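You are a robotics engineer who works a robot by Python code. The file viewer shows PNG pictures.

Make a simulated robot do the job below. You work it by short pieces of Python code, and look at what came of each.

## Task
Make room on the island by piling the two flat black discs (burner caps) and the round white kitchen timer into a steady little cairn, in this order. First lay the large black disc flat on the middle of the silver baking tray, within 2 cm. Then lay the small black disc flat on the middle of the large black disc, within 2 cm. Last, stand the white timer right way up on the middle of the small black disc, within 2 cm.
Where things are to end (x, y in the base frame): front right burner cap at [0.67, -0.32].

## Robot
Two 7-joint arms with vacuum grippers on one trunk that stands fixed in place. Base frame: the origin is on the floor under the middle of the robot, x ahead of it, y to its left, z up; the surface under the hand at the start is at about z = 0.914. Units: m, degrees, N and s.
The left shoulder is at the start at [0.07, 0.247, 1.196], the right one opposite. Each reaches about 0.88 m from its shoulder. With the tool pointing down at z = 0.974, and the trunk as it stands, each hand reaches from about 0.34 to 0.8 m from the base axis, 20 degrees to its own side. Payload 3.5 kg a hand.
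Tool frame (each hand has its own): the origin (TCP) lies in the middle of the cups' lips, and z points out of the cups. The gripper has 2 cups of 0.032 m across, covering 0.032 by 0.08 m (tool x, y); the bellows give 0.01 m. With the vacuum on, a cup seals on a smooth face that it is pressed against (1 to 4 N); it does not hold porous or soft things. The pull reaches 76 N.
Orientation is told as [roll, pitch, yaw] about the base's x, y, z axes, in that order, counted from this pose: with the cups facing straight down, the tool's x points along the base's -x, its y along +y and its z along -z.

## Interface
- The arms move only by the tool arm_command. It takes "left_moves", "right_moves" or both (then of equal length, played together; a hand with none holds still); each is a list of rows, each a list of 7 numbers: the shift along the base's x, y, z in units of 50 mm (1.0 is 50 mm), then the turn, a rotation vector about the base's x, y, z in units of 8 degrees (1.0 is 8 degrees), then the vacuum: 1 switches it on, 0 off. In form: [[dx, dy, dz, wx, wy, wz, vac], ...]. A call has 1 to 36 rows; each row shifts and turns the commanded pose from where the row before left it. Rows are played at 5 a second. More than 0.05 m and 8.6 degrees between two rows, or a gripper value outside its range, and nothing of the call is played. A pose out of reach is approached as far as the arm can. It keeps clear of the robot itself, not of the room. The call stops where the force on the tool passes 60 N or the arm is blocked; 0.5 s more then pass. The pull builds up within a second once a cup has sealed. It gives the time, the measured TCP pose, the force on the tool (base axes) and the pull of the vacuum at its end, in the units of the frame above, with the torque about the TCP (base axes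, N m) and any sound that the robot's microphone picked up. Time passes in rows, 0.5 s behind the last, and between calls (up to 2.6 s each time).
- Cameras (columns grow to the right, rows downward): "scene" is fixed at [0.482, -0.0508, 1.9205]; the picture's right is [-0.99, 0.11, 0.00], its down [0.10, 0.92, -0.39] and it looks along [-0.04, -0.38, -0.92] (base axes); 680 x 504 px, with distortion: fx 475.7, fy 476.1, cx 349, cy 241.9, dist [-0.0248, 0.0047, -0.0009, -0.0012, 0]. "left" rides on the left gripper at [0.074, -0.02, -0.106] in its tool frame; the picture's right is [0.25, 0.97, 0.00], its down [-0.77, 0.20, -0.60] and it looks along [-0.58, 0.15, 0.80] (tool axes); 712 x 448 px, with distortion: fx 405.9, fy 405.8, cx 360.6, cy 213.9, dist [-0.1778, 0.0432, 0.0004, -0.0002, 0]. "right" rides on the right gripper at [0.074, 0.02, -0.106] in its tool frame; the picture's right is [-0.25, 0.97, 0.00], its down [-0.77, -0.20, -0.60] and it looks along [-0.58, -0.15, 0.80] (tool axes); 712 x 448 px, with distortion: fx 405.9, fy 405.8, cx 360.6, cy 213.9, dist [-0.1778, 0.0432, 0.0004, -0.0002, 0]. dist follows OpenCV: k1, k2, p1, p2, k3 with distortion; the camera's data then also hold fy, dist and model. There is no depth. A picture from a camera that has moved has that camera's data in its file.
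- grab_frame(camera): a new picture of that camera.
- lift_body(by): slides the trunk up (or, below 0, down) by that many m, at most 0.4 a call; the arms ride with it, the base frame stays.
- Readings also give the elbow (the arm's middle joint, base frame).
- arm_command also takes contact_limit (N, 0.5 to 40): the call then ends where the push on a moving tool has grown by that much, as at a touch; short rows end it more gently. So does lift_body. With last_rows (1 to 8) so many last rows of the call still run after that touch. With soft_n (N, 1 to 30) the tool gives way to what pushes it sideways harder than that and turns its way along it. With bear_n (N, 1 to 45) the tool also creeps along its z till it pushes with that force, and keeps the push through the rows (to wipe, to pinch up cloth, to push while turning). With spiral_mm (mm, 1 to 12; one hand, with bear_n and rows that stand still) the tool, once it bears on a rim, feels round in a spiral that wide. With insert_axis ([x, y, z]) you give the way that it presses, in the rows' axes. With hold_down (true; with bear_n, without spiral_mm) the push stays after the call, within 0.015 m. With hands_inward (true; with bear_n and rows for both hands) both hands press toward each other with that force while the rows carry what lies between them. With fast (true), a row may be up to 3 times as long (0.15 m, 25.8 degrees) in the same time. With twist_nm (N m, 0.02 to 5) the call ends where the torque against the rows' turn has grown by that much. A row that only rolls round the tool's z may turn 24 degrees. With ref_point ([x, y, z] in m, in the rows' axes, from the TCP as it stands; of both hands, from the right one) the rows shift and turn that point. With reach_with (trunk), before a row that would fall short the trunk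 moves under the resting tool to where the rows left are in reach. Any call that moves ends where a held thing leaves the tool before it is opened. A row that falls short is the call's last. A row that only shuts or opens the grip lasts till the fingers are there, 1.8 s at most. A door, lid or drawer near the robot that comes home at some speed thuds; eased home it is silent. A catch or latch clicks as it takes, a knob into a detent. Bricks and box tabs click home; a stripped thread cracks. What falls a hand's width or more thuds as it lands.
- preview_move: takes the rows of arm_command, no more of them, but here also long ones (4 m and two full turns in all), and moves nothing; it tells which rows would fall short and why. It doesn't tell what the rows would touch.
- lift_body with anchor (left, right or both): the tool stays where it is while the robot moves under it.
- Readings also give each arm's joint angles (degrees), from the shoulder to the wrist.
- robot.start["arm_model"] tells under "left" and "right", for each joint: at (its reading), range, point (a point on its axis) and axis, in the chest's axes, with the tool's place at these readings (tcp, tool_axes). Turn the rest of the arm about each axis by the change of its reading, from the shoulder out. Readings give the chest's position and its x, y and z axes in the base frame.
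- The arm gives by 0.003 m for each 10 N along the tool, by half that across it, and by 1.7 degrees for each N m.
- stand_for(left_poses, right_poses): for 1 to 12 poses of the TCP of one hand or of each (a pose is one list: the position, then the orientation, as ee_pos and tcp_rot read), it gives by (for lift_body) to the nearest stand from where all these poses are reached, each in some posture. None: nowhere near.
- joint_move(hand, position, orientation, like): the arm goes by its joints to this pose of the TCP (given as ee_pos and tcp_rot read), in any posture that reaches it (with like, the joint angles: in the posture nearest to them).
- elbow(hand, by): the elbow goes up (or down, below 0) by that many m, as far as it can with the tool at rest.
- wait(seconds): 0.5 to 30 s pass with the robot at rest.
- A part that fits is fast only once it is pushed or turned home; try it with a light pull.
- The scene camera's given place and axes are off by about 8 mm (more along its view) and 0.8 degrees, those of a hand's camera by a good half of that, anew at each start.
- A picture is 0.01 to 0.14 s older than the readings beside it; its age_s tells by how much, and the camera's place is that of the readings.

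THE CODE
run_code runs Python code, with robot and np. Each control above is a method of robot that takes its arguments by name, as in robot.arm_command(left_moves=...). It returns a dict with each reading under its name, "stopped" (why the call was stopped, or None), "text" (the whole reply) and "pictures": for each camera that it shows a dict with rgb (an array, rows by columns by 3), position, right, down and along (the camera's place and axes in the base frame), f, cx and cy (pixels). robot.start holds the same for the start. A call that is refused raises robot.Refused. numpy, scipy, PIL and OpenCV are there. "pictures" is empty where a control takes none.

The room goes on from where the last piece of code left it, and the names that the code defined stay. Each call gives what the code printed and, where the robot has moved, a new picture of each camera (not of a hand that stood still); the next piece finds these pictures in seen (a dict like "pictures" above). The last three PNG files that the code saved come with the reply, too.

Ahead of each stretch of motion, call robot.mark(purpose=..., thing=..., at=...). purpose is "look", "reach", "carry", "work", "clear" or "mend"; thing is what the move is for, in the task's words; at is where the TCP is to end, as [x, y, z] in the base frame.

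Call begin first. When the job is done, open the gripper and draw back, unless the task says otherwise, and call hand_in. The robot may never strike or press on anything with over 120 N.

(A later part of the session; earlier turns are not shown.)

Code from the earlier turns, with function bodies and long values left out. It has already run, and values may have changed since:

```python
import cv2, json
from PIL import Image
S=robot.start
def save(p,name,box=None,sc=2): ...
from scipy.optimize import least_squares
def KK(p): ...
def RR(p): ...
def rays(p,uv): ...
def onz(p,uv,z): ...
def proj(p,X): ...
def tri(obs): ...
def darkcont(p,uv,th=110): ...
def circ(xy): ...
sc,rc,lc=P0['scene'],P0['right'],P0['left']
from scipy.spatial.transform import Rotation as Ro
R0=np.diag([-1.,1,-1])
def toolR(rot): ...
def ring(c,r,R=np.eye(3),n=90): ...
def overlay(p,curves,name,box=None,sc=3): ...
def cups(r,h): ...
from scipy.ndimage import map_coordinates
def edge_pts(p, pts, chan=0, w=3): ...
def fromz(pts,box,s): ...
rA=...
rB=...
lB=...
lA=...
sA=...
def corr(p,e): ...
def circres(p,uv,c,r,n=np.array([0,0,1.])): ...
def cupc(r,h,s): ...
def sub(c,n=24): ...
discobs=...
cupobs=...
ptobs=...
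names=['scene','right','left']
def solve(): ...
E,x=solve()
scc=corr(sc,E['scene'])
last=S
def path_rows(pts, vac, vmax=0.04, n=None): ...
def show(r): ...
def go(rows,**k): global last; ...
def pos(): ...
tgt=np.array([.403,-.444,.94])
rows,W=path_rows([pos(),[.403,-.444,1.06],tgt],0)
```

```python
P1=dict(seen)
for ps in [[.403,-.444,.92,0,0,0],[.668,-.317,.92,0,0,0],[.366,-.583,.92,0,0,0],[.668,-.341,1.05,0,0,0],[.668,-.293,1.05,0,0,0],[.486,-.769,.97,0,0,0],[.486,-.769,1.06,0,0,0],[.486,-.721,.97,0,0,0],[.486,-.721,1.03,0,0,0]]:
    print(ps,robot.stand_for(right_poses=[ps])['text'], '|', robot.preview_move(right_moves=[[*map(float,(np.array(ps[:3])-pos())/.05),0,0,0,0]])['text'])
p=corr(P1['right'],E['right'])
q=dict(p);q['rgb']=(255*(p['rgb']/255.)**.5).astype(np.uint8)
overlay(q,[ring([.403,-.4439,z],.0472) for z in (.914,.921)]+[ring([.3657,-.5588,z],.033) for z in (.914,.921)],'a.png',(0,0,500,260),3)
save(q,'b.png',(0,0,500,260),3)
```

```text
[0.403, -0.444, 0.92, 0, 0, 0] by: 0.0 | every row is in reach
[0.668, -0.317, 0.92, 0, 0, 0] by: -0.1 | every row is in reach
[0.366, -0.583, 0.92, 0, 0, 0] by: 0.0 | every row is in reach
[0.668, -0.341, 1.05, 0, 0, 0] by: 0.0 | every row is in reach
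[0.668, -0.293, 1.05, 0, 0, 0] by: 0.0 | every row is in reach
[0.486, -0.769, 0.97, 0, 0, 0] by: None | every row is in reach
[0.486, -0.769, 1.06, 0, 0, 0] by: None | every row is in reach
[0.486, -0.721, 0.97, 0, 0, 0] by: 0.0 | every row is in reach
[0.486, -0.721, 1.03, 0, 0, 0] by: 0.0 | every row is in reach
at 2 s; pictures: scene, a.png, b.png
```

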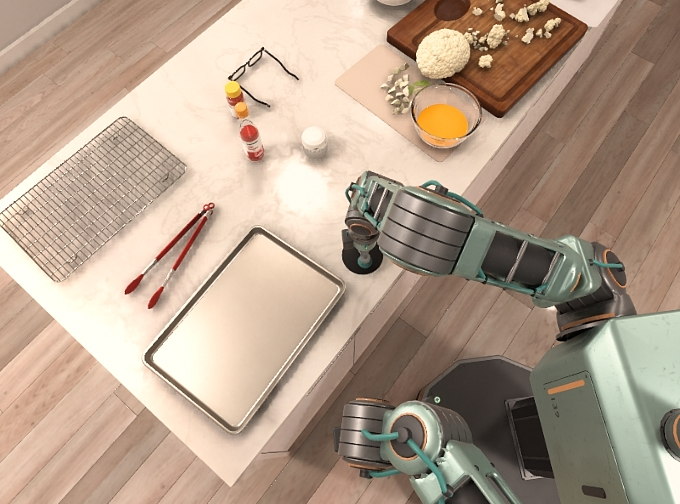

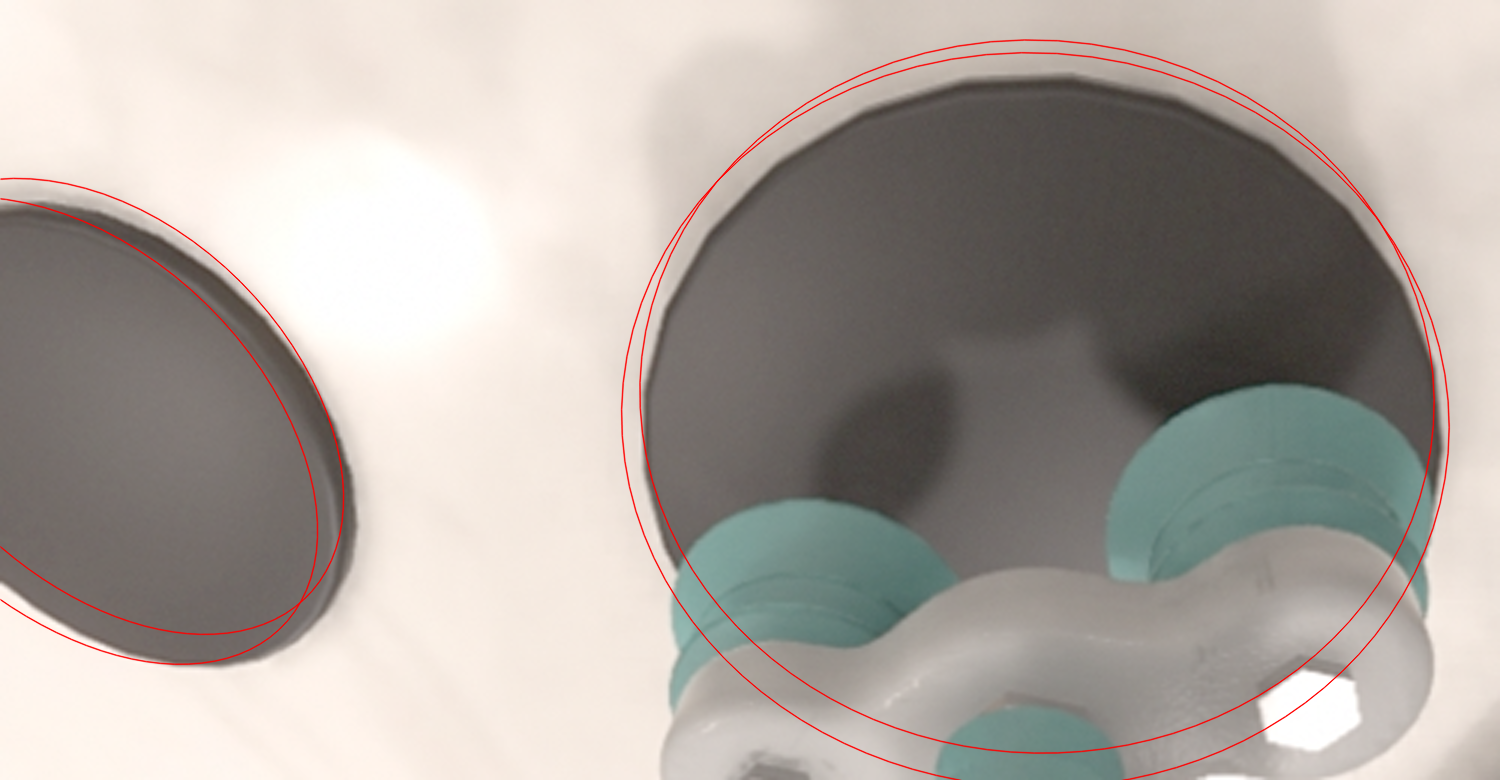

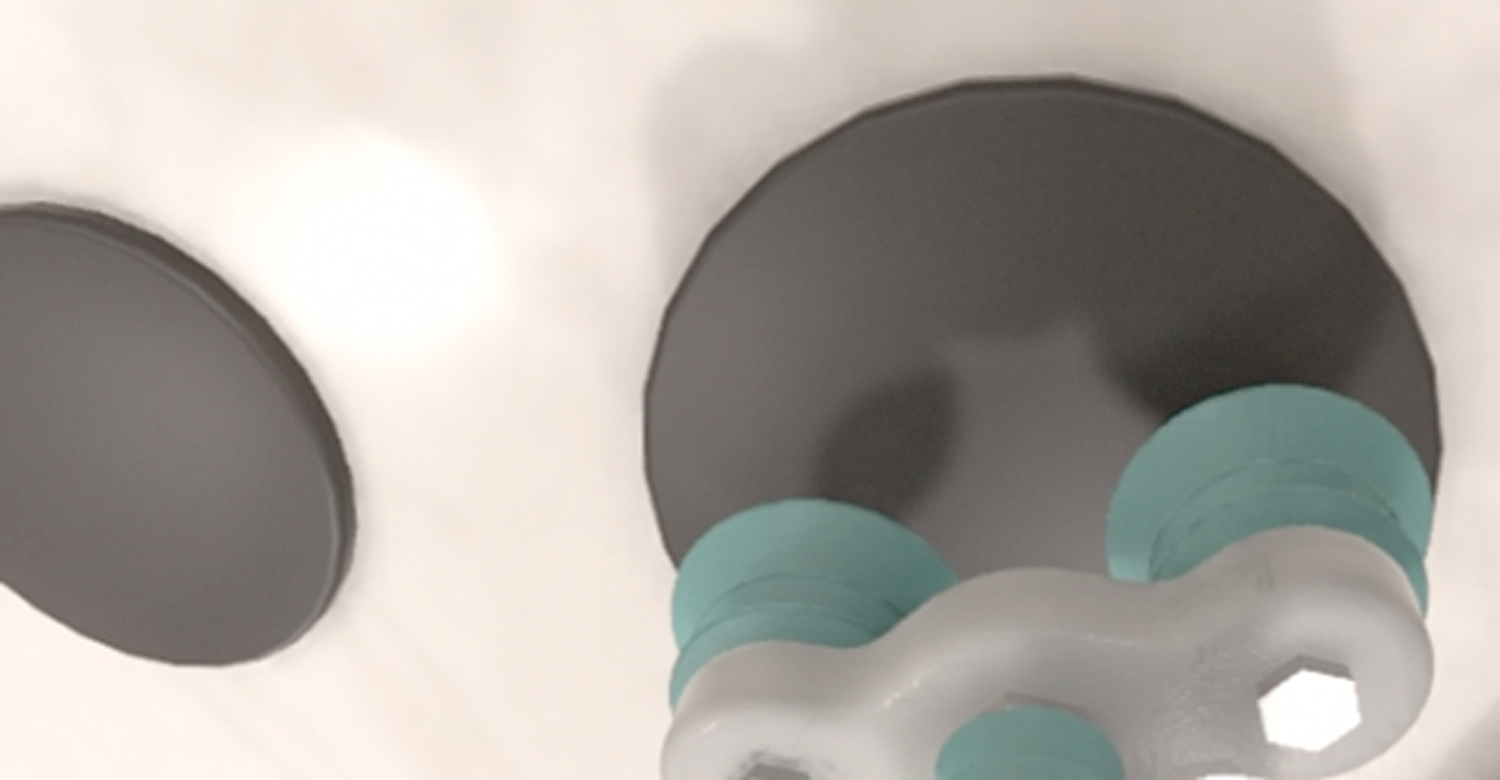

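```python
robot.mark(purpose='reach',thing='large black disc',at=[.4045,-.4437,.918])
rows=[[.03,.005,-.1,0,0,0,0],[.025,.005,-.1,0,0,0,1]]+[[0,0,-.07,0,0,0,1]]*6
r2=go(rows,contact_limit=6)
```

```text
{'stopped': "stopped in row 7 (right hand): the force on the tool changed by as much as was asked; the commanded pose now lies on the row's line, as far along as the tool got", 'time_s': 4.4, 'right_ee_pos': [0.4043, -0.4435, 0.92], 'right_tcp_rot': [-0.1, 0.0, -0.1], 'right_contact_force': [-0.3, 0.7, -1.0], 'right_torque': [-0.03, 0.02, 0.0], 'right_pull': 75.7, 'right_joint angles': [126.6, 2.0, -42.5, 119.7, -32.6, -12.6, -21.9], 'right_elbow': [0.3702, -0.2782, 1.3902]}
right joints allow a turn about the tool's z of: [200.0, -150.0]
stopped in row 7 (right hand): the force on the tool changed by as much as was asked; the commanded pose now lies on the row's line, as far along as the tool got
at 4 s; pictures: scene, right
```

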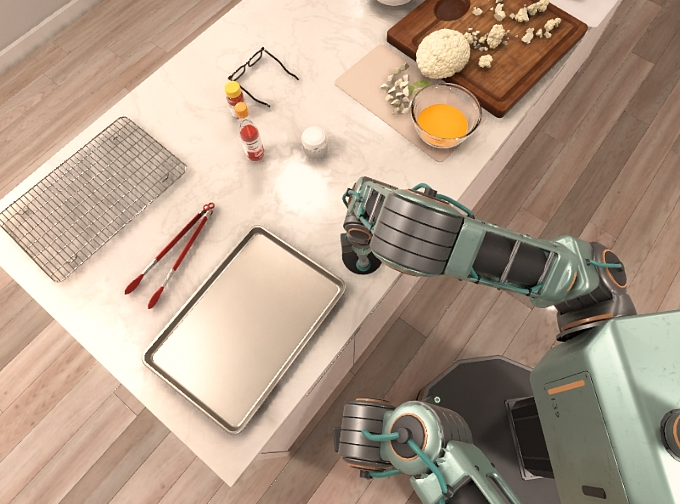

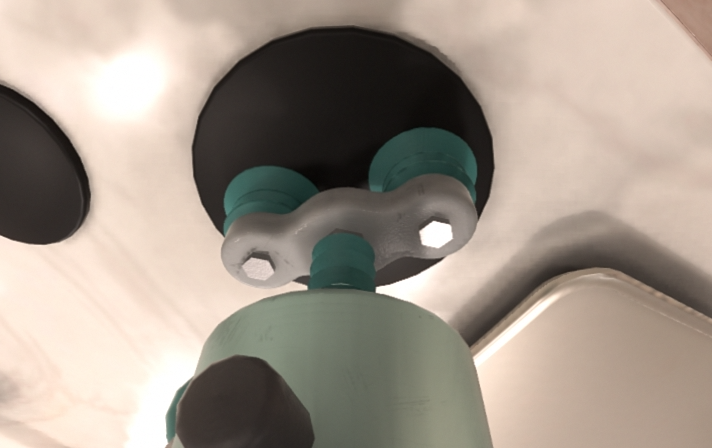

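```python
P2=dict(seen)
C=np.array([.669,-.317])
a=pos()
rows,W=path_rows([a,[a[0],a[1],1.0],[a[0],a[1],1.04],[*C,1.04],[*C,.94]],1)
print(W.round(3))
print(robot.preview_move(right_moves=rows)['text'])
robot.mark(purpose='carry',thing='large black disc',at=[*C,.921])
r3=go(rows)
```

```text
[[ 0.404 -0.444  0.92 ]
 [ 0.404 -0.443  0.925]
 [ 0.405 -0.443  0.939]
 [ 0.407 -0.442  0.96 ]
 [ 0.418 -0.437  0.985]
 [ 0.441 -0.426  1.004]
 [ 0.472 -0.411  1.014]
 [ 0.506 -0.395  1.018]
 [ 0.541 -0.378  1.017]
 [ 0.575 -0.362  1.012]
 [ 0.607 -0.347  1.004]
 [ 0.634 -0.334  0.991]
 [ 0.654 -0.324  0.975]
 [ 0.665 -0.319  0.958]
 [ 0.669 -0.317  0.945]
 [ 0.669 -0.317  0.94 ]]
every row is in reach
{'stopped': None, 'time_s': 7.9, 'right_ee_pos': [0.6689, -0.3187, 0.9399], 'right_tcp_rot': [0.0, -0.1, -0.1], 'right_contact_force': [0.4, -0.4, -2.5], 'right_torque': [0.01, 0.02, 0.0], 'right_pull': 75.7, 'right_joint angles': [114.6, -0.5, -20.3, 66.2, -27.6, -46.5, 12.5], 'right_elbow': [0.4103, -0.2518, 1.3181]}
right joints allow a turn about the tool's z of: [240.0, -220.0]
at 8 s; pictures: scene, right
```

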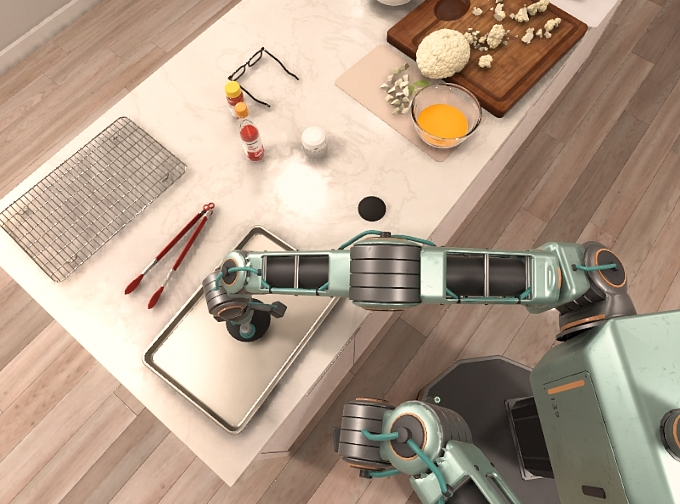

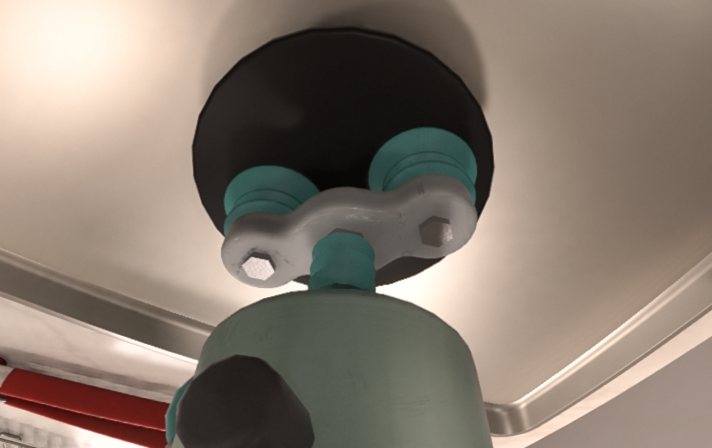

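```python
P3=dict(seen)
robot.mark(purpose='carry',thing='large black disc',at=[*C,.921])
r4=go([[0,0,-.1,0,0,0,1]]*3+[[0,0,-.05,0,0,0,1]]*5,contact_limit=5)
```

```text
{'stopped': "stopped in row 6 (right hand): the force on the tool changed by as much as was asked; the commanded pose now lies on the row's line, as far along as the tool got", 'time_s': 9.6, 'right_ee_pos': [0.6694, -0.3178, 0.9255], 'right_tcp_rot': [0.0, 0.0, -0.1], 'right_contact_force': [0.5, 0.3, -2.4], 'right_torque': [0.0, 0.0, 0.01], 'right_pull': 75.2, 'right_joint angles': [112.9, -0.5, -20.1, 65.6, -27.1, -45.4, 12.3], 'right_elbow': [0.4101, -0.2568, 1.3094]}
right joints allow a turn about the tool's z of: [240.0, -220.0]
stopped in row 6 (right hand): the force on the tool changed by as much as was asked; the commanded pose now lies on the row's line, as far along as the tool got
at 10 s; pictures: scene, right
```

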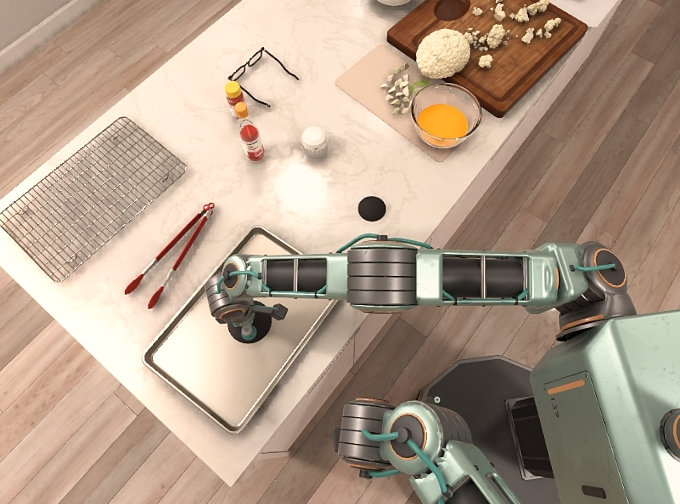

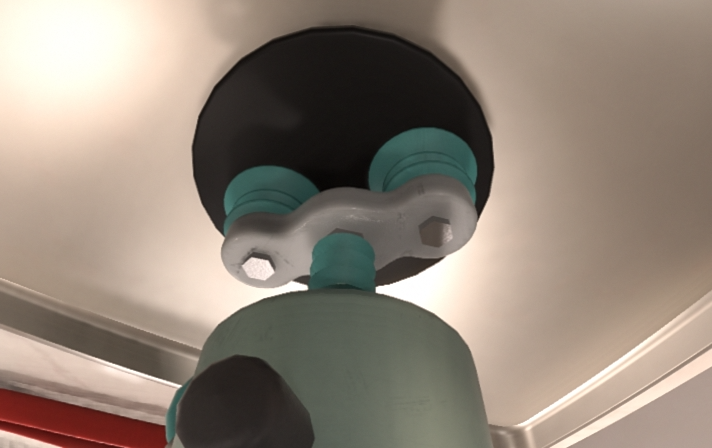

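```python
r5=go([[0,0,-.02,0,0,0,1]]*2+[[0,0,0,0,0,0,1]]*2)
```

```text
{'stopped': None, 'time_s': 10.4, 'right_ee_pos': [0.6694, -0.3178, 0.9253], 'right_tcp_rot': [-0.1, 0.0, -0.1], 'right_contact_force': [0.4, -0.8, 1.9], 'right_torque': [-0.05, 0.04, 0.0], 'right_pull': 75.4, 'right_joint angles': [112.8, -0.4, -20.1, 65.4, -27.0, -45.4, 12.3], 'right_elbow': [0.4114, -0.2563, 1.307]}
right joints allow a turn about the tool's z of: [240.0, -230.0]
at 10 s; pictures: scene
```

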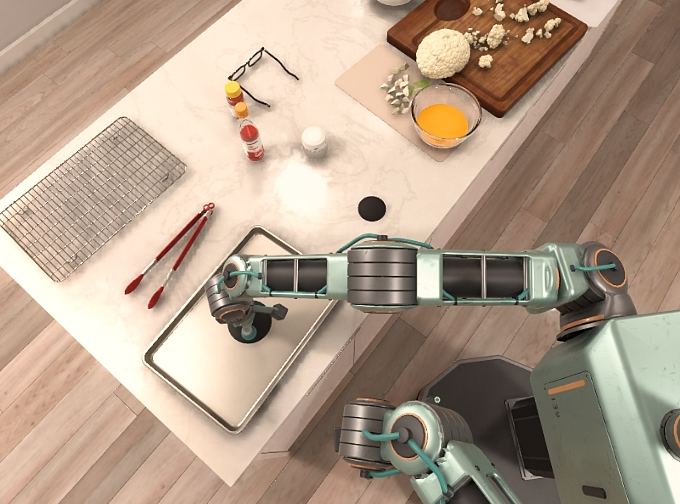

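```python
a=pos()
robot.mark(purpose='clear',thing='large black disc',at=[float(v) for v in a])
r6=go([[0,0,0,0,0,0,0]]*2)
if r6['right_pull']<1:
    a=pos(); T=np.array([.3675,-.558+.024,.94])
    rows,W=path_rows([a,[a[0],a[1],1.02],[T[0]+.03,T[1]+.02,1.04],[T[0],T[1],1.0],T],0,vmax=.045)
    print(W.round(3)); print(robot.preview_move(right_moves=rows)['text'])
    robot.mark(purpose='reach',thing='small black disc',at=[T[0],T[1],.92])
    r7=go(rows)
```

```text
{'stopped': None, 'time_s': 11.4, 'right_ee_pos': [0.6692, -0.3179, 0.9231], 'right_tcp_rot': [0.0, 0.0, -0.1], 'right_contact_force': [-0.3, 0.0, 0.5], 'right_torque': [0.01, 0.01, 0.0], 'right_pull': 0.2, 'right_joint angles': [112.6, -0.5, -20.1, 65.4, -27.0, -45.3, 12.3], 'right_elbow': [0.4105, -0.2543, 1.3078]}
right joints allow a turn about the tool's z of: [240.0, -230.0]
[[ 0.669 -0.318  0.923]
 [ 0.669 -0.318  0.929]
 [ 0.664 -0.321  0.943]
 [ 0.651 -0.331  0.961]
 [ 0.629 -0.347  0.977]
 [ 0.601 -0.367  0.991]
 [ 0.569 -0.39   1.001]
 [ 0.535 -0.415  1.007]
 [ 0.499 -0.44   1.011]
 [ 0.464 -0.465  1.011]
 [ 0.431 -0.489  1.007]
 [ 0.402 -0.51   0.998]
 [ 0.38  -0.525  0.982]
 [ 0.37  -0.533  0.961]
 [ 0.368 -0.534  0.946]
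 [ 0.368 -0.534  0.94 ]]
every row is in reach
{'stopped': None, 'time_s': 14.8, 'right_ee_pos': [0.3703, -0.5335, 0.9373], 'right_tcp_rot': [-0.1, 0.0, -0.1], 'right_contact_force': [0.2, -0.6, 0.4], 'right_torque': [-0.01, 0.02, -0.01], 'right_pull': 0.1, 'right_joint angles': [129.1, 12.9, -51.6, 115.1, -33.1, -17.8, -33.5], 'right_elbow': [0.3491, -0.3517, 1.3968]}
right joints allow a turn about the tool's z of: [220.0, -150.0]
at 15 s; pictures: scene, right
```

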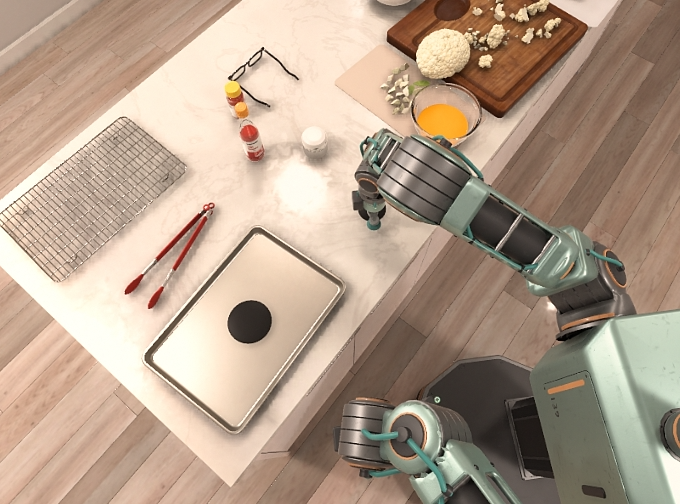

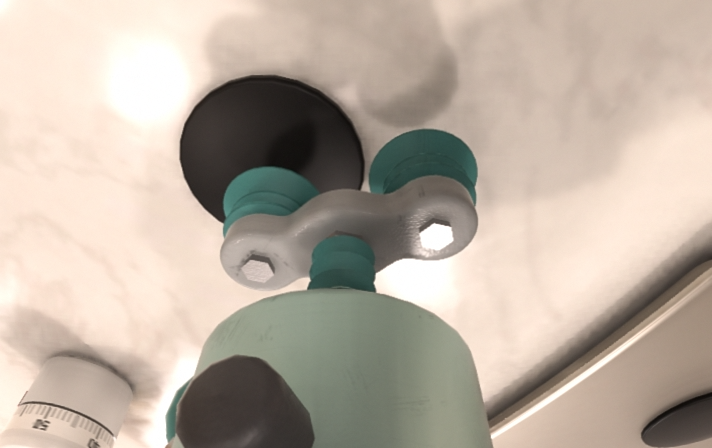

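```python
P4=dict(seen)
s4=corr(P4['scene'],E['scene']);p=corr(P4['right'],E['right'])
print('big now',circ(onz(s4,darkcont(s4,(250,321),130),.9215)))
c=darkcont(p,(270,120),100)
c=c[((c[:,1]<160))|((c[:,0]<212))|((c[:,0]>355)&(c[:,0]<367)&(c[:,1]<180))]
c=c[c[:,0]<367]
for z in (.915,.918,.921): print(z,circ(onz(p,c,z)))
print('cup',cupc(last,'right',-1))
overlay(p,[ring([.3675,-.558,z],.0325) for z in (.914,.921)]+[ring([.486,-.7454,z],.03) for z in (.914,.945)]+cups(last,'right'),'a.png',(0,40,400,448),3)
```

```text
big now [ 6.646e-01 -3.182e-01  4.740e-02  3.000e-04]
0.915 [ 3.682e-01 -5.601e-01  3.380e-02  2.000e-04]
0.918 [ 3.667e-01 -5.589e-01  3.300e-02  2.000e-04]
0.921 [ 3.652e-01 -5.577e-01  3.220e-02  2.000e-04]
cup [ 0.37025811 -0.55749993  0.93734189]
at 15 s; pictures: a.png
```

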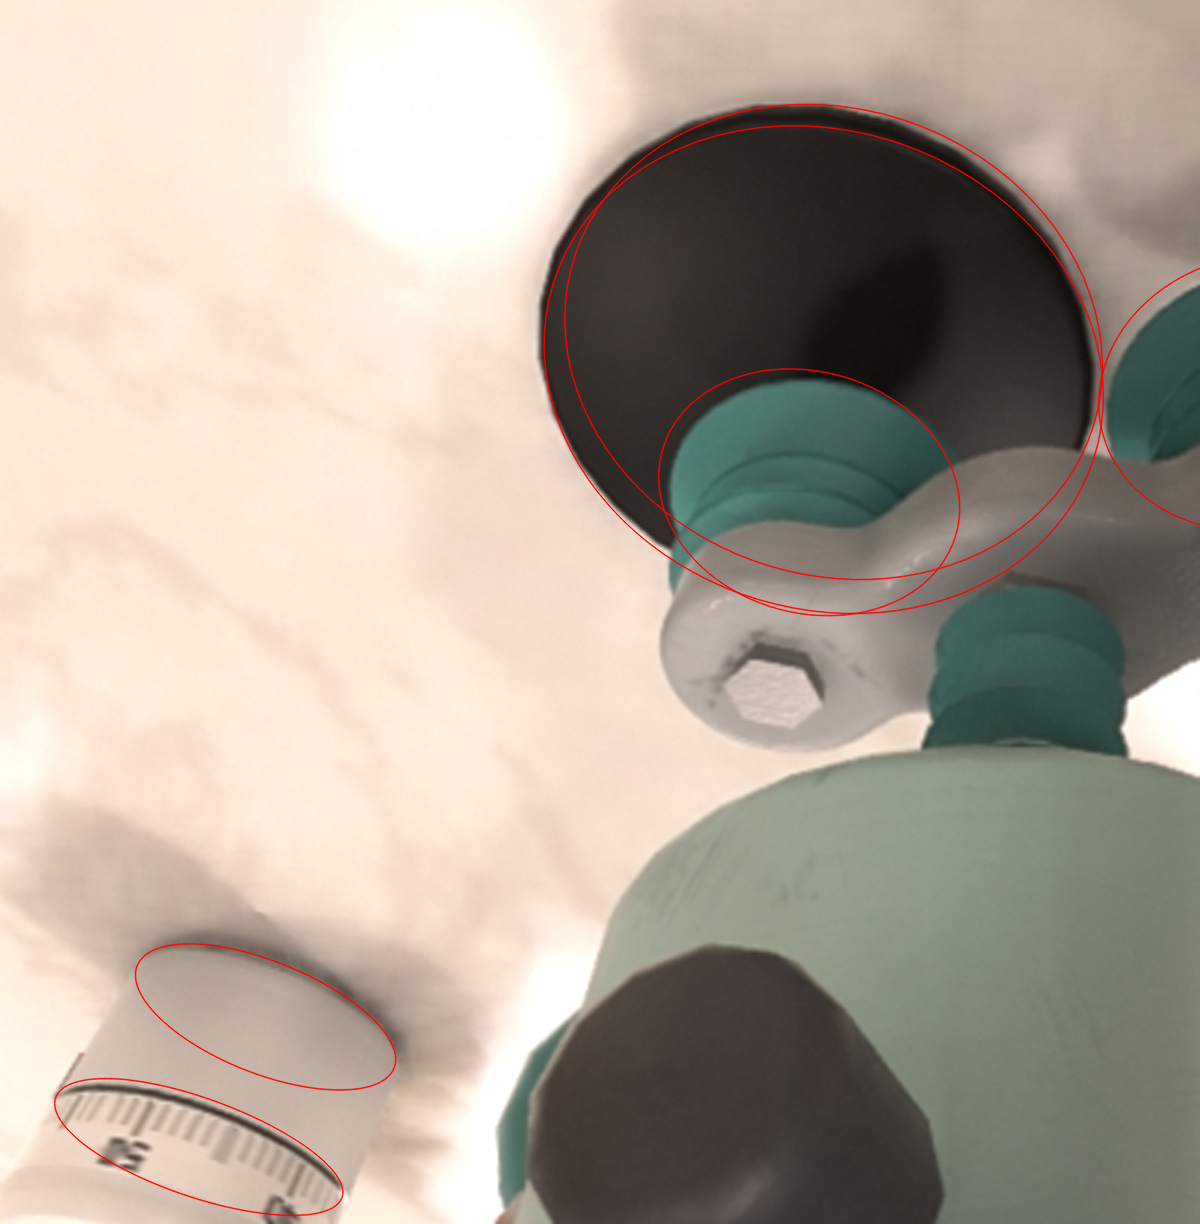

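```python
robot.mark(purpose='reach',thing='small black disc',at=[.367,-.5345,.92])
rows=[[-.03,-.015,-.1,0,0,0,1]]+[[0,0,-.07,0,0,0,1]]*6
r8=go(rows,contact_limit=5)
```

```text
{'stopped': "stopped in row 7 (right hand): the force on the tool changed by as much as was asked; the commanded pose now lies on the row's line, as far along as the tool got", 'time_s': 16.7, 'right_ee_pos': [0.367, -0.5356, 0.921], 'right_tcp_rot': [-1.9, 0.0, 0.0], 'right_contact_force': [-0.4, -0.3, 0.2], 'right_torque': [-0.73, 0.03, 0.0], 'right_pull': 37.7, 'right_joint angles': [126.6, 13.2, -50.3, 115.5, -31.8, -13.9, -33.5], 'right_elbow': [0.3569, -0.3502, 1.3843]}
right joints allow a turn about the tool's z of: [220.0, -150.0]
stopped in row 7 (right hand): the force on the tool changed by as much as was asked; the commanded pose now lies on the row's line, as far along as the tool got
at 17 s; pictures: scene, right
```

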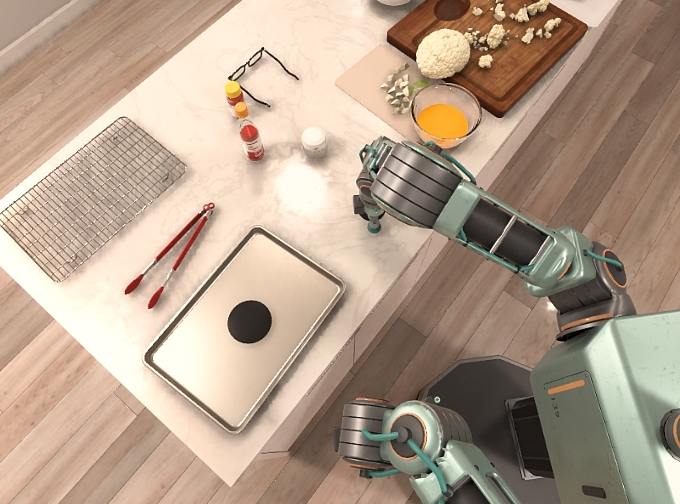

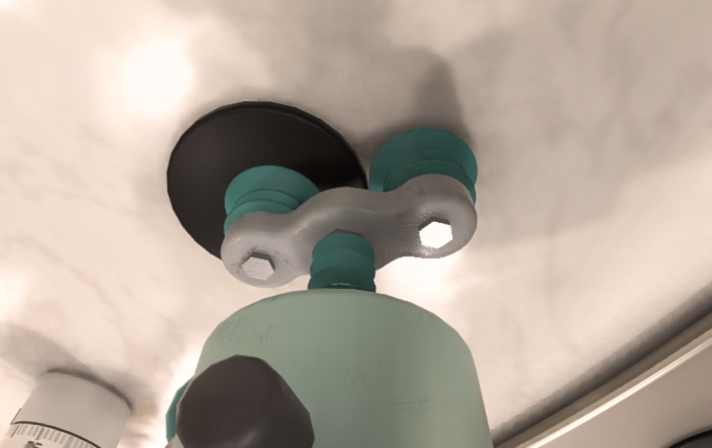

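```python
P5=dict(seen)
g=robot.grab_frame(camera='right'); print(g['text']); 
p=corr(g['pictures']['right'],E['right']);print(p['position'],p['right'],p['along'])
q=dict(p);q['rgb']=(255*(p['rgb']/255.)**.6).astype(np.uint8)
overlay(q,[ring([.367,-.5585,z],.0325) for z in (.914,.921)]+cups(last,'right'),'a.png',(140,60,500,310),4)
save(q,'b.png',(140,60,500,310),4)
save(P5['scene'],'c.png',(340,170,410,250),12)
```

```text
taken
[ 0.30215884 -0.50955471  1.02322685] [ 0.24656119  0.96884279 -0.02572607] [ 0.58634634 -0.17021315 -0.79193694]
at 17 s; pictures: a.png, b.png, c.png
```

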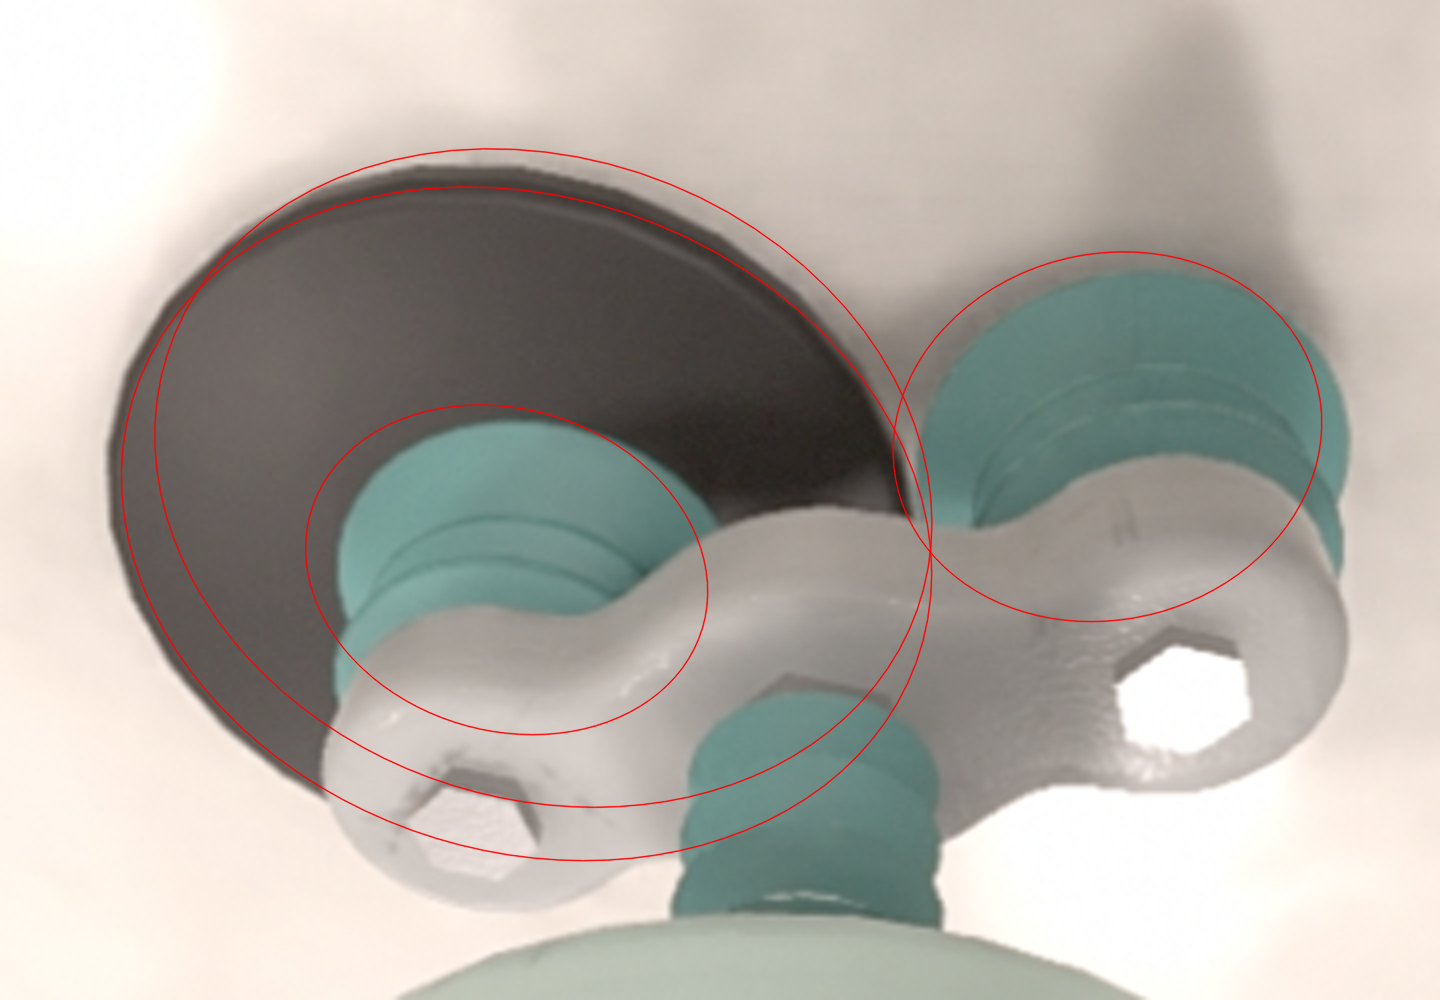

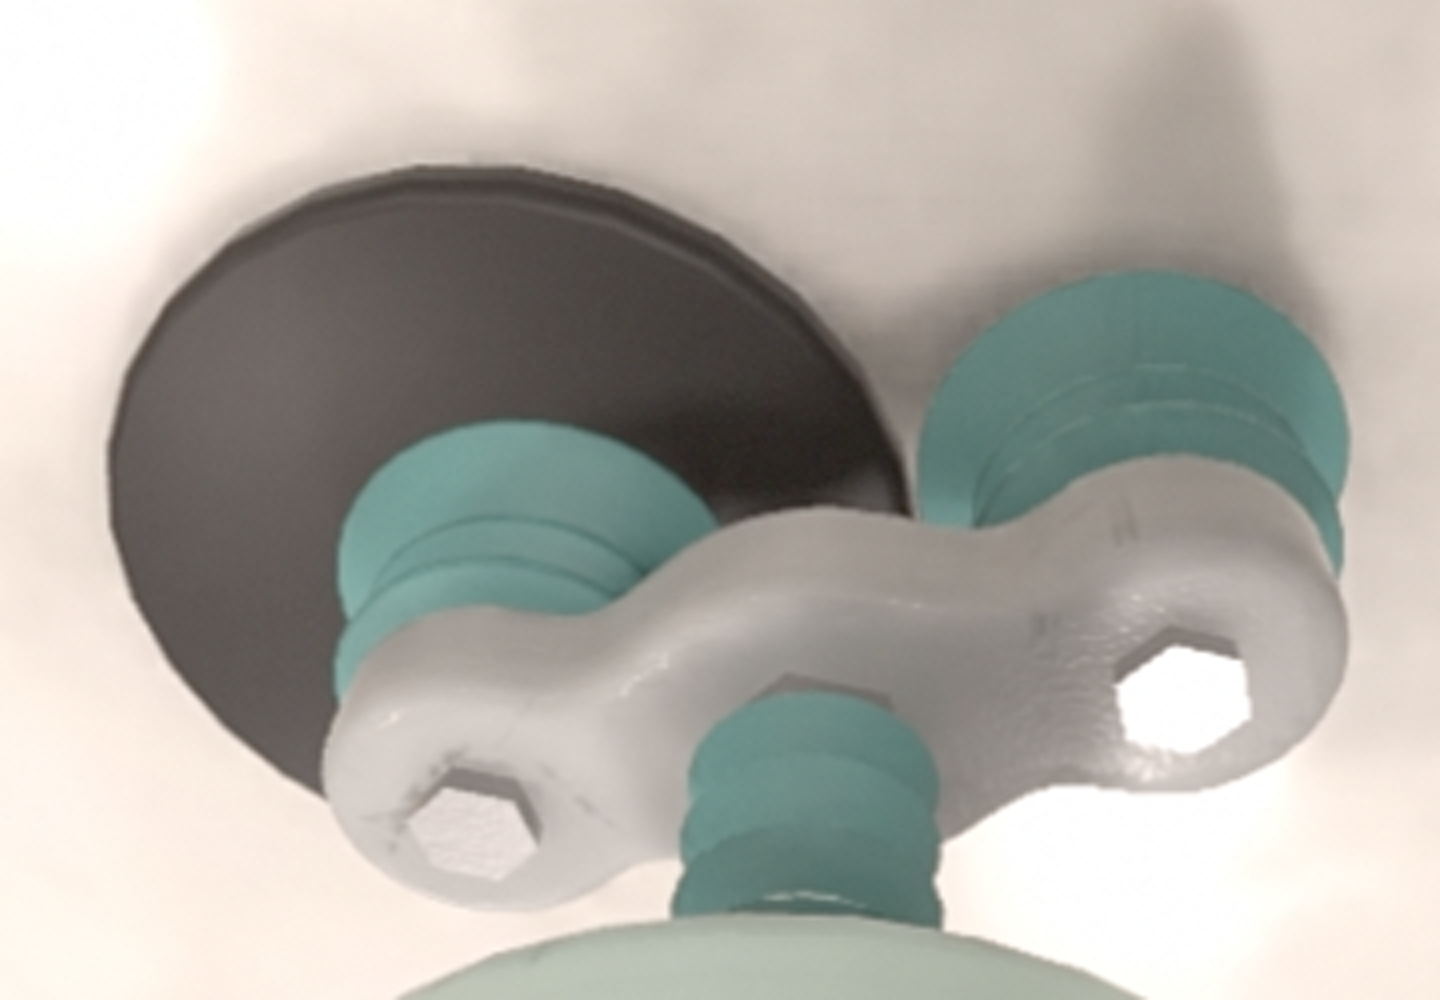

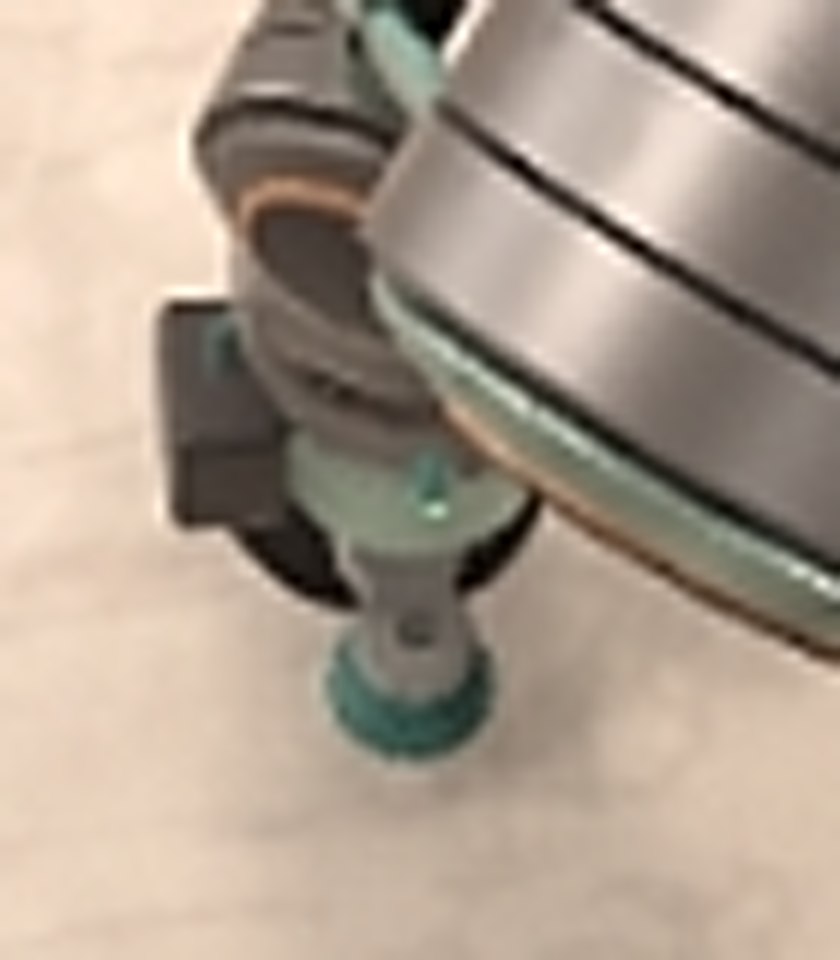

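```python
last=robot.wait(seconds=.5);show(last)
```

```text
{'stopped': None, 'time_s': 17.2, 'right_ee_pos': [0.3665, -0.5329, 0.9203], 'right_tcp_rot': [-1.4, 0.0, 0.1], 'right_contact_force': [-1.0, 0.8, 0.1], 'right_torque': [-0.77, -0.02, 0.04], 'right_pull': 38.4, 'right_joint angles': [126.7, 13.4, -50.3, 115.4, -32.0, -14.4, -33.7], 'right_elbow': [0.3597, -0.3533, 1.3849]}
at 17 s; pictures: scene
```

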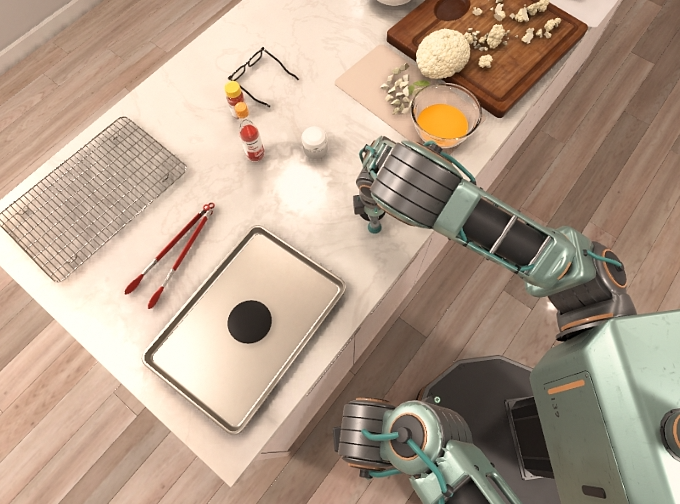

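```python
robot.mark(purpose='carry',thing='small black disc',at=[.668,-.294,.93])
r9=go([[0,0,.08,0,0,0,1]]+[[0,0,.1,0,0,0,1]]*3,contact_limit=10)
```

```text
{'stopped': None, 'time_s': 18.5, 'right_ee_pos': [0.3662, -0.5324, 0.9406], 'right_tcp_rot': [-0.4, 0.0, 0.1], 'right_contact_force': [-0.6, 0.2, -0.5], 'right_torque': [-0.72, 0.02, 0.0], 'right_pull': 37.8, 'right_joint angles': [129.5, 12.7, -51.9, 115.7, -32.8, -17.5, -34.1], 'right_elbow': [0.3447, -0.35, 1.401]}
right joints allow a turn about the tool's z of: [220.0, -140.0]
at 19 s; pictures: scene, right
```

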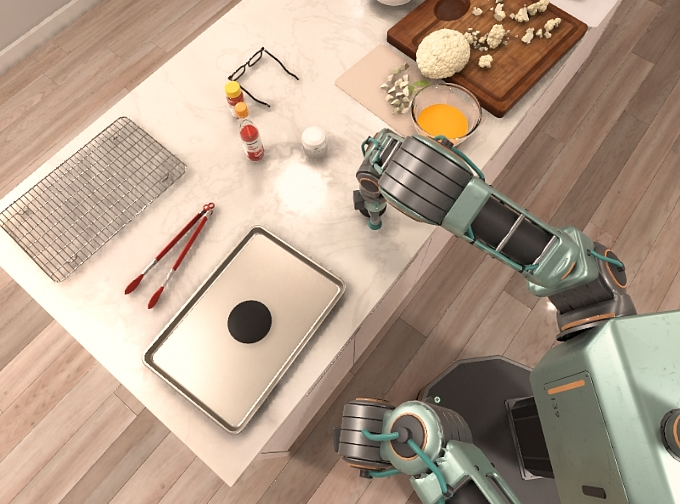

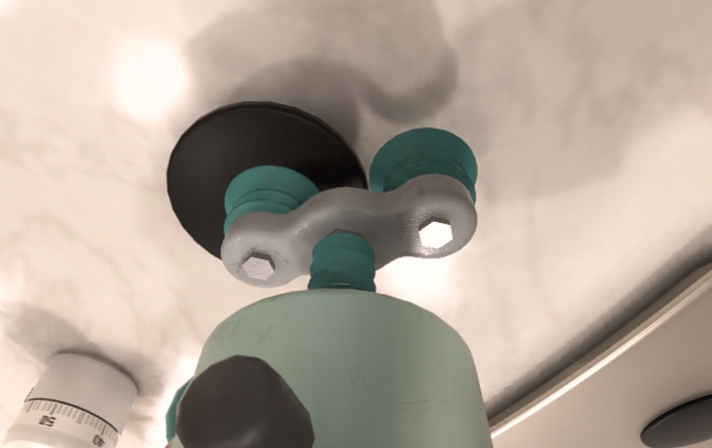

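```python
P6=dict(seen)
a=pos();T=np.array([.668,-.294,.95])
rows,W=path_rows([a,[a[0],a[1],1.02],[T[0],T[1],1.04],T],1)
print(W.round(3)); print(robot.preview_move(right_moves=rows)['text'])
r10=go(rows+[[0,0,0,0,0,0,1]])
```

```text
[[ 0.366 -0.532  0.941]
 [ 0.366 -0.532  0.945]
 [ 0.37  -0.529  0.956]
 [ 0.381 -0.521  0.969]
 [ 0.398 -0.507  0.981]
 [ 0.42  -0.49   0.991]
 [ 0.445 -0.47   0.999]
 [ 0.473 -0.448  1.004]
 [ 0.502 -0.425  1.008]
 [ 0.532 -0.401  1.009]
 [ 0.561 -0.378  1.008]
 [ 0.589 -0.356  1.005]
 [ 0.615 -0.336  1.   ]
 [ 0.637 -0.318  0.991]
 [ 0.654 -0.305  0.979]
 [ 0.665 -0.297  0.966]
 [ 0.668 -0.294  0.954]
 [ 0.668 -0.294  0.95 ]]
every row is in reach
{'stopped': None, 'time_s': 22.3, 'right_ee_pos': [0.6697, -0.2966, 0.9495], 'right_tcp_rot': [0.0, -0.1, 0.1], 'right_contact_force': [0.1, 0.6, -1.1], 'right_torque': [-0.75, -0.01, 0.0], 'right_pull': 37.6, 'right_joint angles': [116.1, -2.0, -18.0, 67.4, -25.4, -47.1, 12.7], 'right_elbow': [0.4072, -0.2442, 1.3274]}
right joints allow a turn about the tool's z of: [230.0, -220.0]
at 22 s; pictures: scene, right
```

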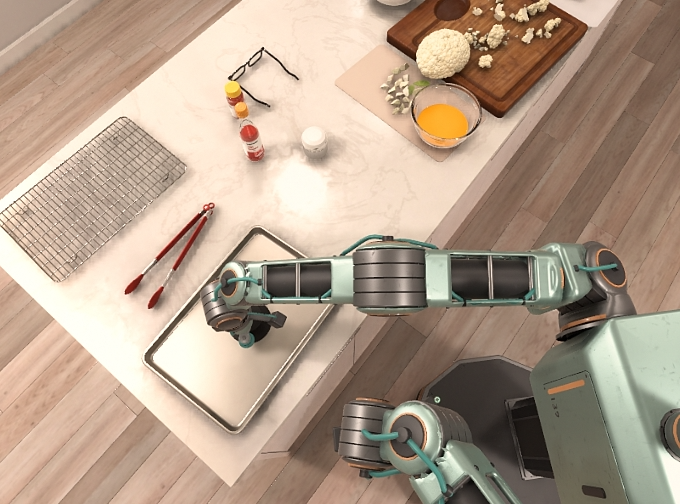

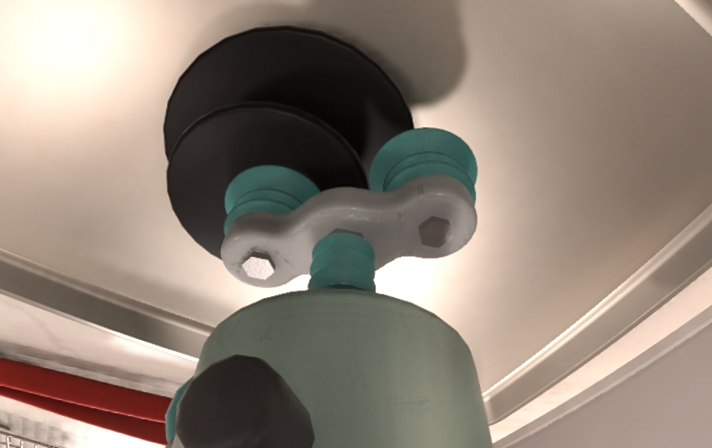

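```python
P7=dict(seen);p=corr(P7['right'],E['right'])
c=darkcont(p,(280,60),75)
cb=c[((c[:,1]<150)&(c[:,0]<300))|((c[:,1]<55)&(c[:,0]<380))|((c[:,1]>105)&(c[:,1]<122)&(c[:,0]>395))]
for z in (.917,.92,.923): print('big',z,circ(onz(p,cb,z)))
p6=corr(P6['right'],E['right']);c=darkcont(p6,(250,130),85)
cs_=c[((c[:,0]<212)&(c[:,1]<260))|((c[:,1]<150)&(c[:,0]<355))]
for z in (.942,.945,.948): print('small held',z,circ(onz(p,cs_,z)))
p3=corr(P3['right'],E['right']);c=darkcont(p3,(340,80),75);cb3=c[((c[:,1]<200)&((c[:,0]<215)|(c[:,0]>480)))|(c[:,1]<110)]
for z in (.932,.935,.938): print('big held',z,circ(onz(p3,cb3,z)),r3['right_ee_pos'])
q=dict(p);q['rgb']=(255*(p['rgb']/255.)**.6).astype(np.uint8)
overlay(q,[ring([.668,-.318,z],.047) for z in (.917,.923)]+cups(last,'right'),'a.png',(140,0,500,310),4)
```

```text
big 0.917 [ 0.6704 -0.3159  0.0487  0.0007]
big 0.92 [ 0.669  -0.3149  0.0476  0.0007]
big 0.923 [ 0.6675 -0.314   0.0465  0.0007]
small held 0.942 [ 0.6734 -0.3189  0.0364  0.001 ]
small held 0.945 [ 0.6715 -0.3177  0.0354  0.001 ]
small held 0.948 [ 0.6696 -0.3164  0.0344  0.001 ]
big held 0.932 [ 0.668  -0.3175  0.0479  0.0014] [0.6689, -0.3187, 0.9399]
big held 0.935 [ 0.6663 -0.3169  0.0466  0.0014] [0.6689, -0.3187, 0.9399]
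big held 0.938 [ 0.6645 -0.3163  0.0453  0.0014] [0.6689, -0.3187, 0.9399]
at 22 s; pictures: a.png
```

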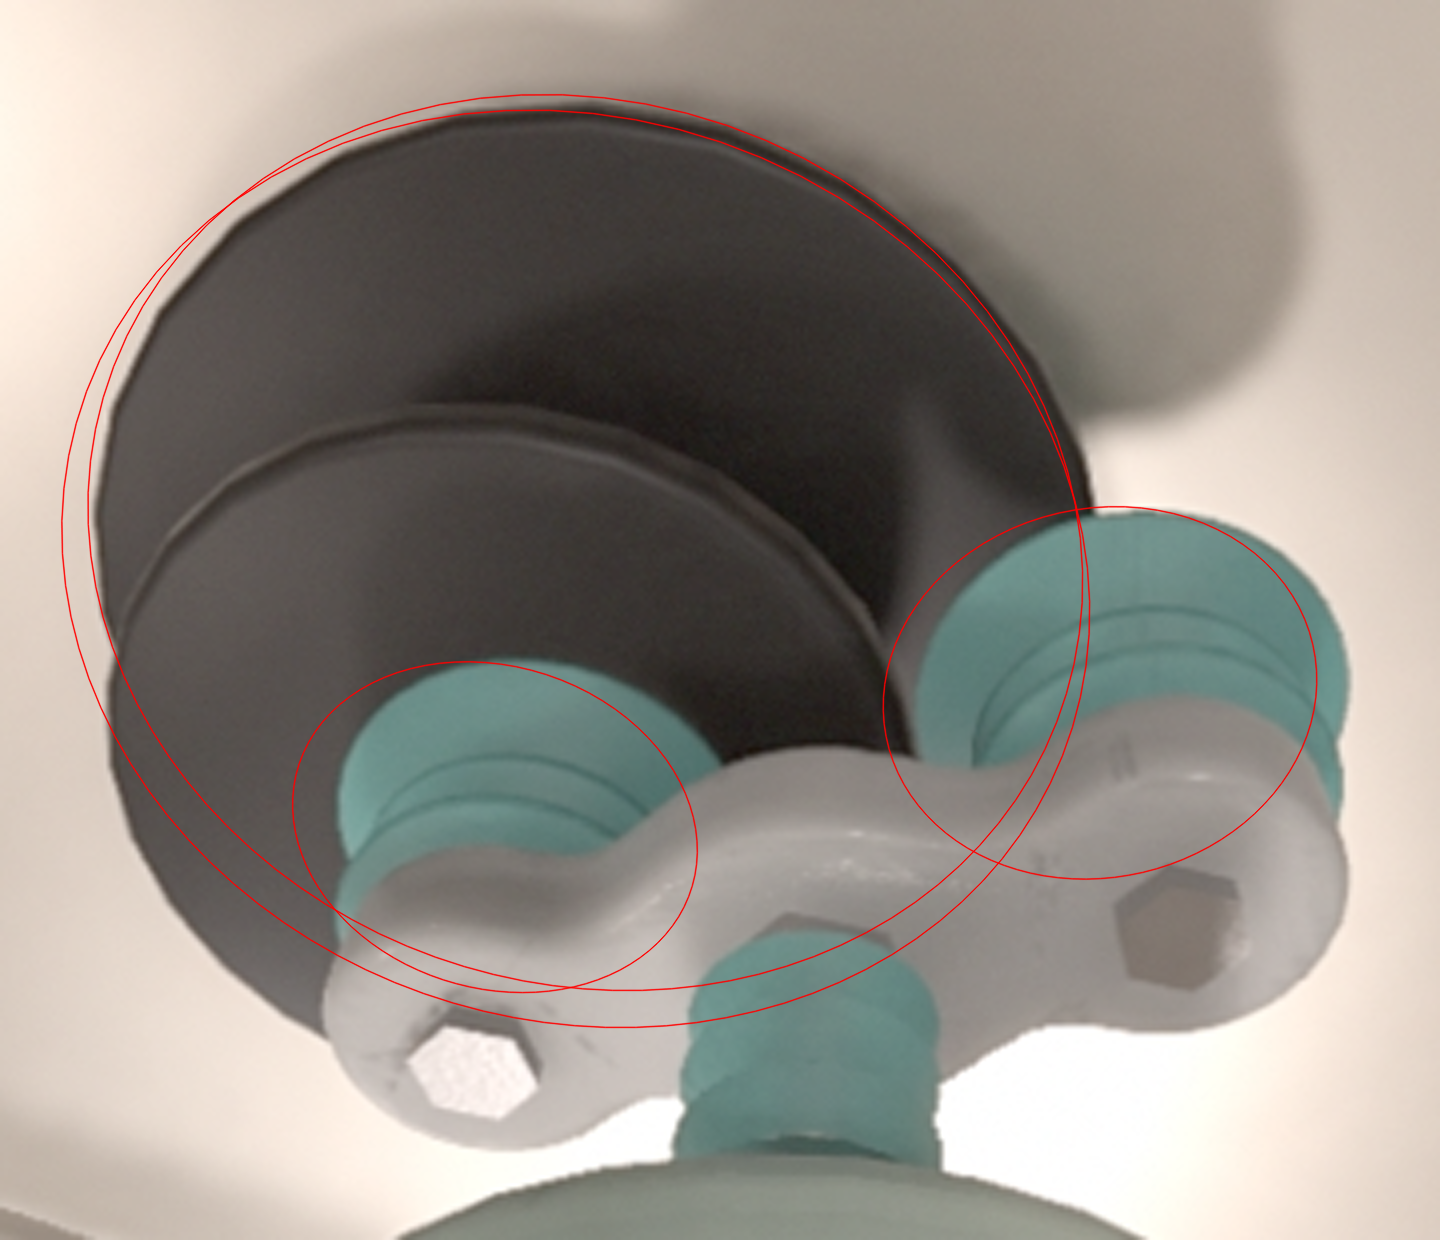

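```python
robot.mark(purpose='carry',thing='small black disc',at=[.668,-.2935,.932])
r11=go([[0,.01,-.1,0,0,0,1]]+[[0,0,-.1,0,0,0,1]]*2+[[0,0,-.05,0,0,0,1]]*5,contact_limit=4)
```

```text
{'stopped': "stopped in row 7 (right hand): the force on the tool changed by as much as was asked; the commanded pose now lies on the row's line, as far along as the tool got", 'time_s': 24.1, 'right_ee_pos': [0.6677, -0.2943, 0.9306], 'right_tcp_rot': [0.0, -0.1, 0.1], 'right_contact_force': [0.2, 0.2, -1.4], 'right_torque': [-0.74, 0.0, 0.02], 'right_pull': 37.5, 'right_joint angles': [114.3, -2.1, -17.8, 67.1, -24.7, -45.6, 12.5], 'right_elbow': [0.4086, -0.2418, 1.3141]}
right joints allow a turn about the tool's z of: [230.0, -230.0]
stopped in row 7 (right hand): the force on the tool changed by as much as was asked; the commanded pose now lies on the row's line, as far along as the tool got
at 24 s; pictures: scene, right
```

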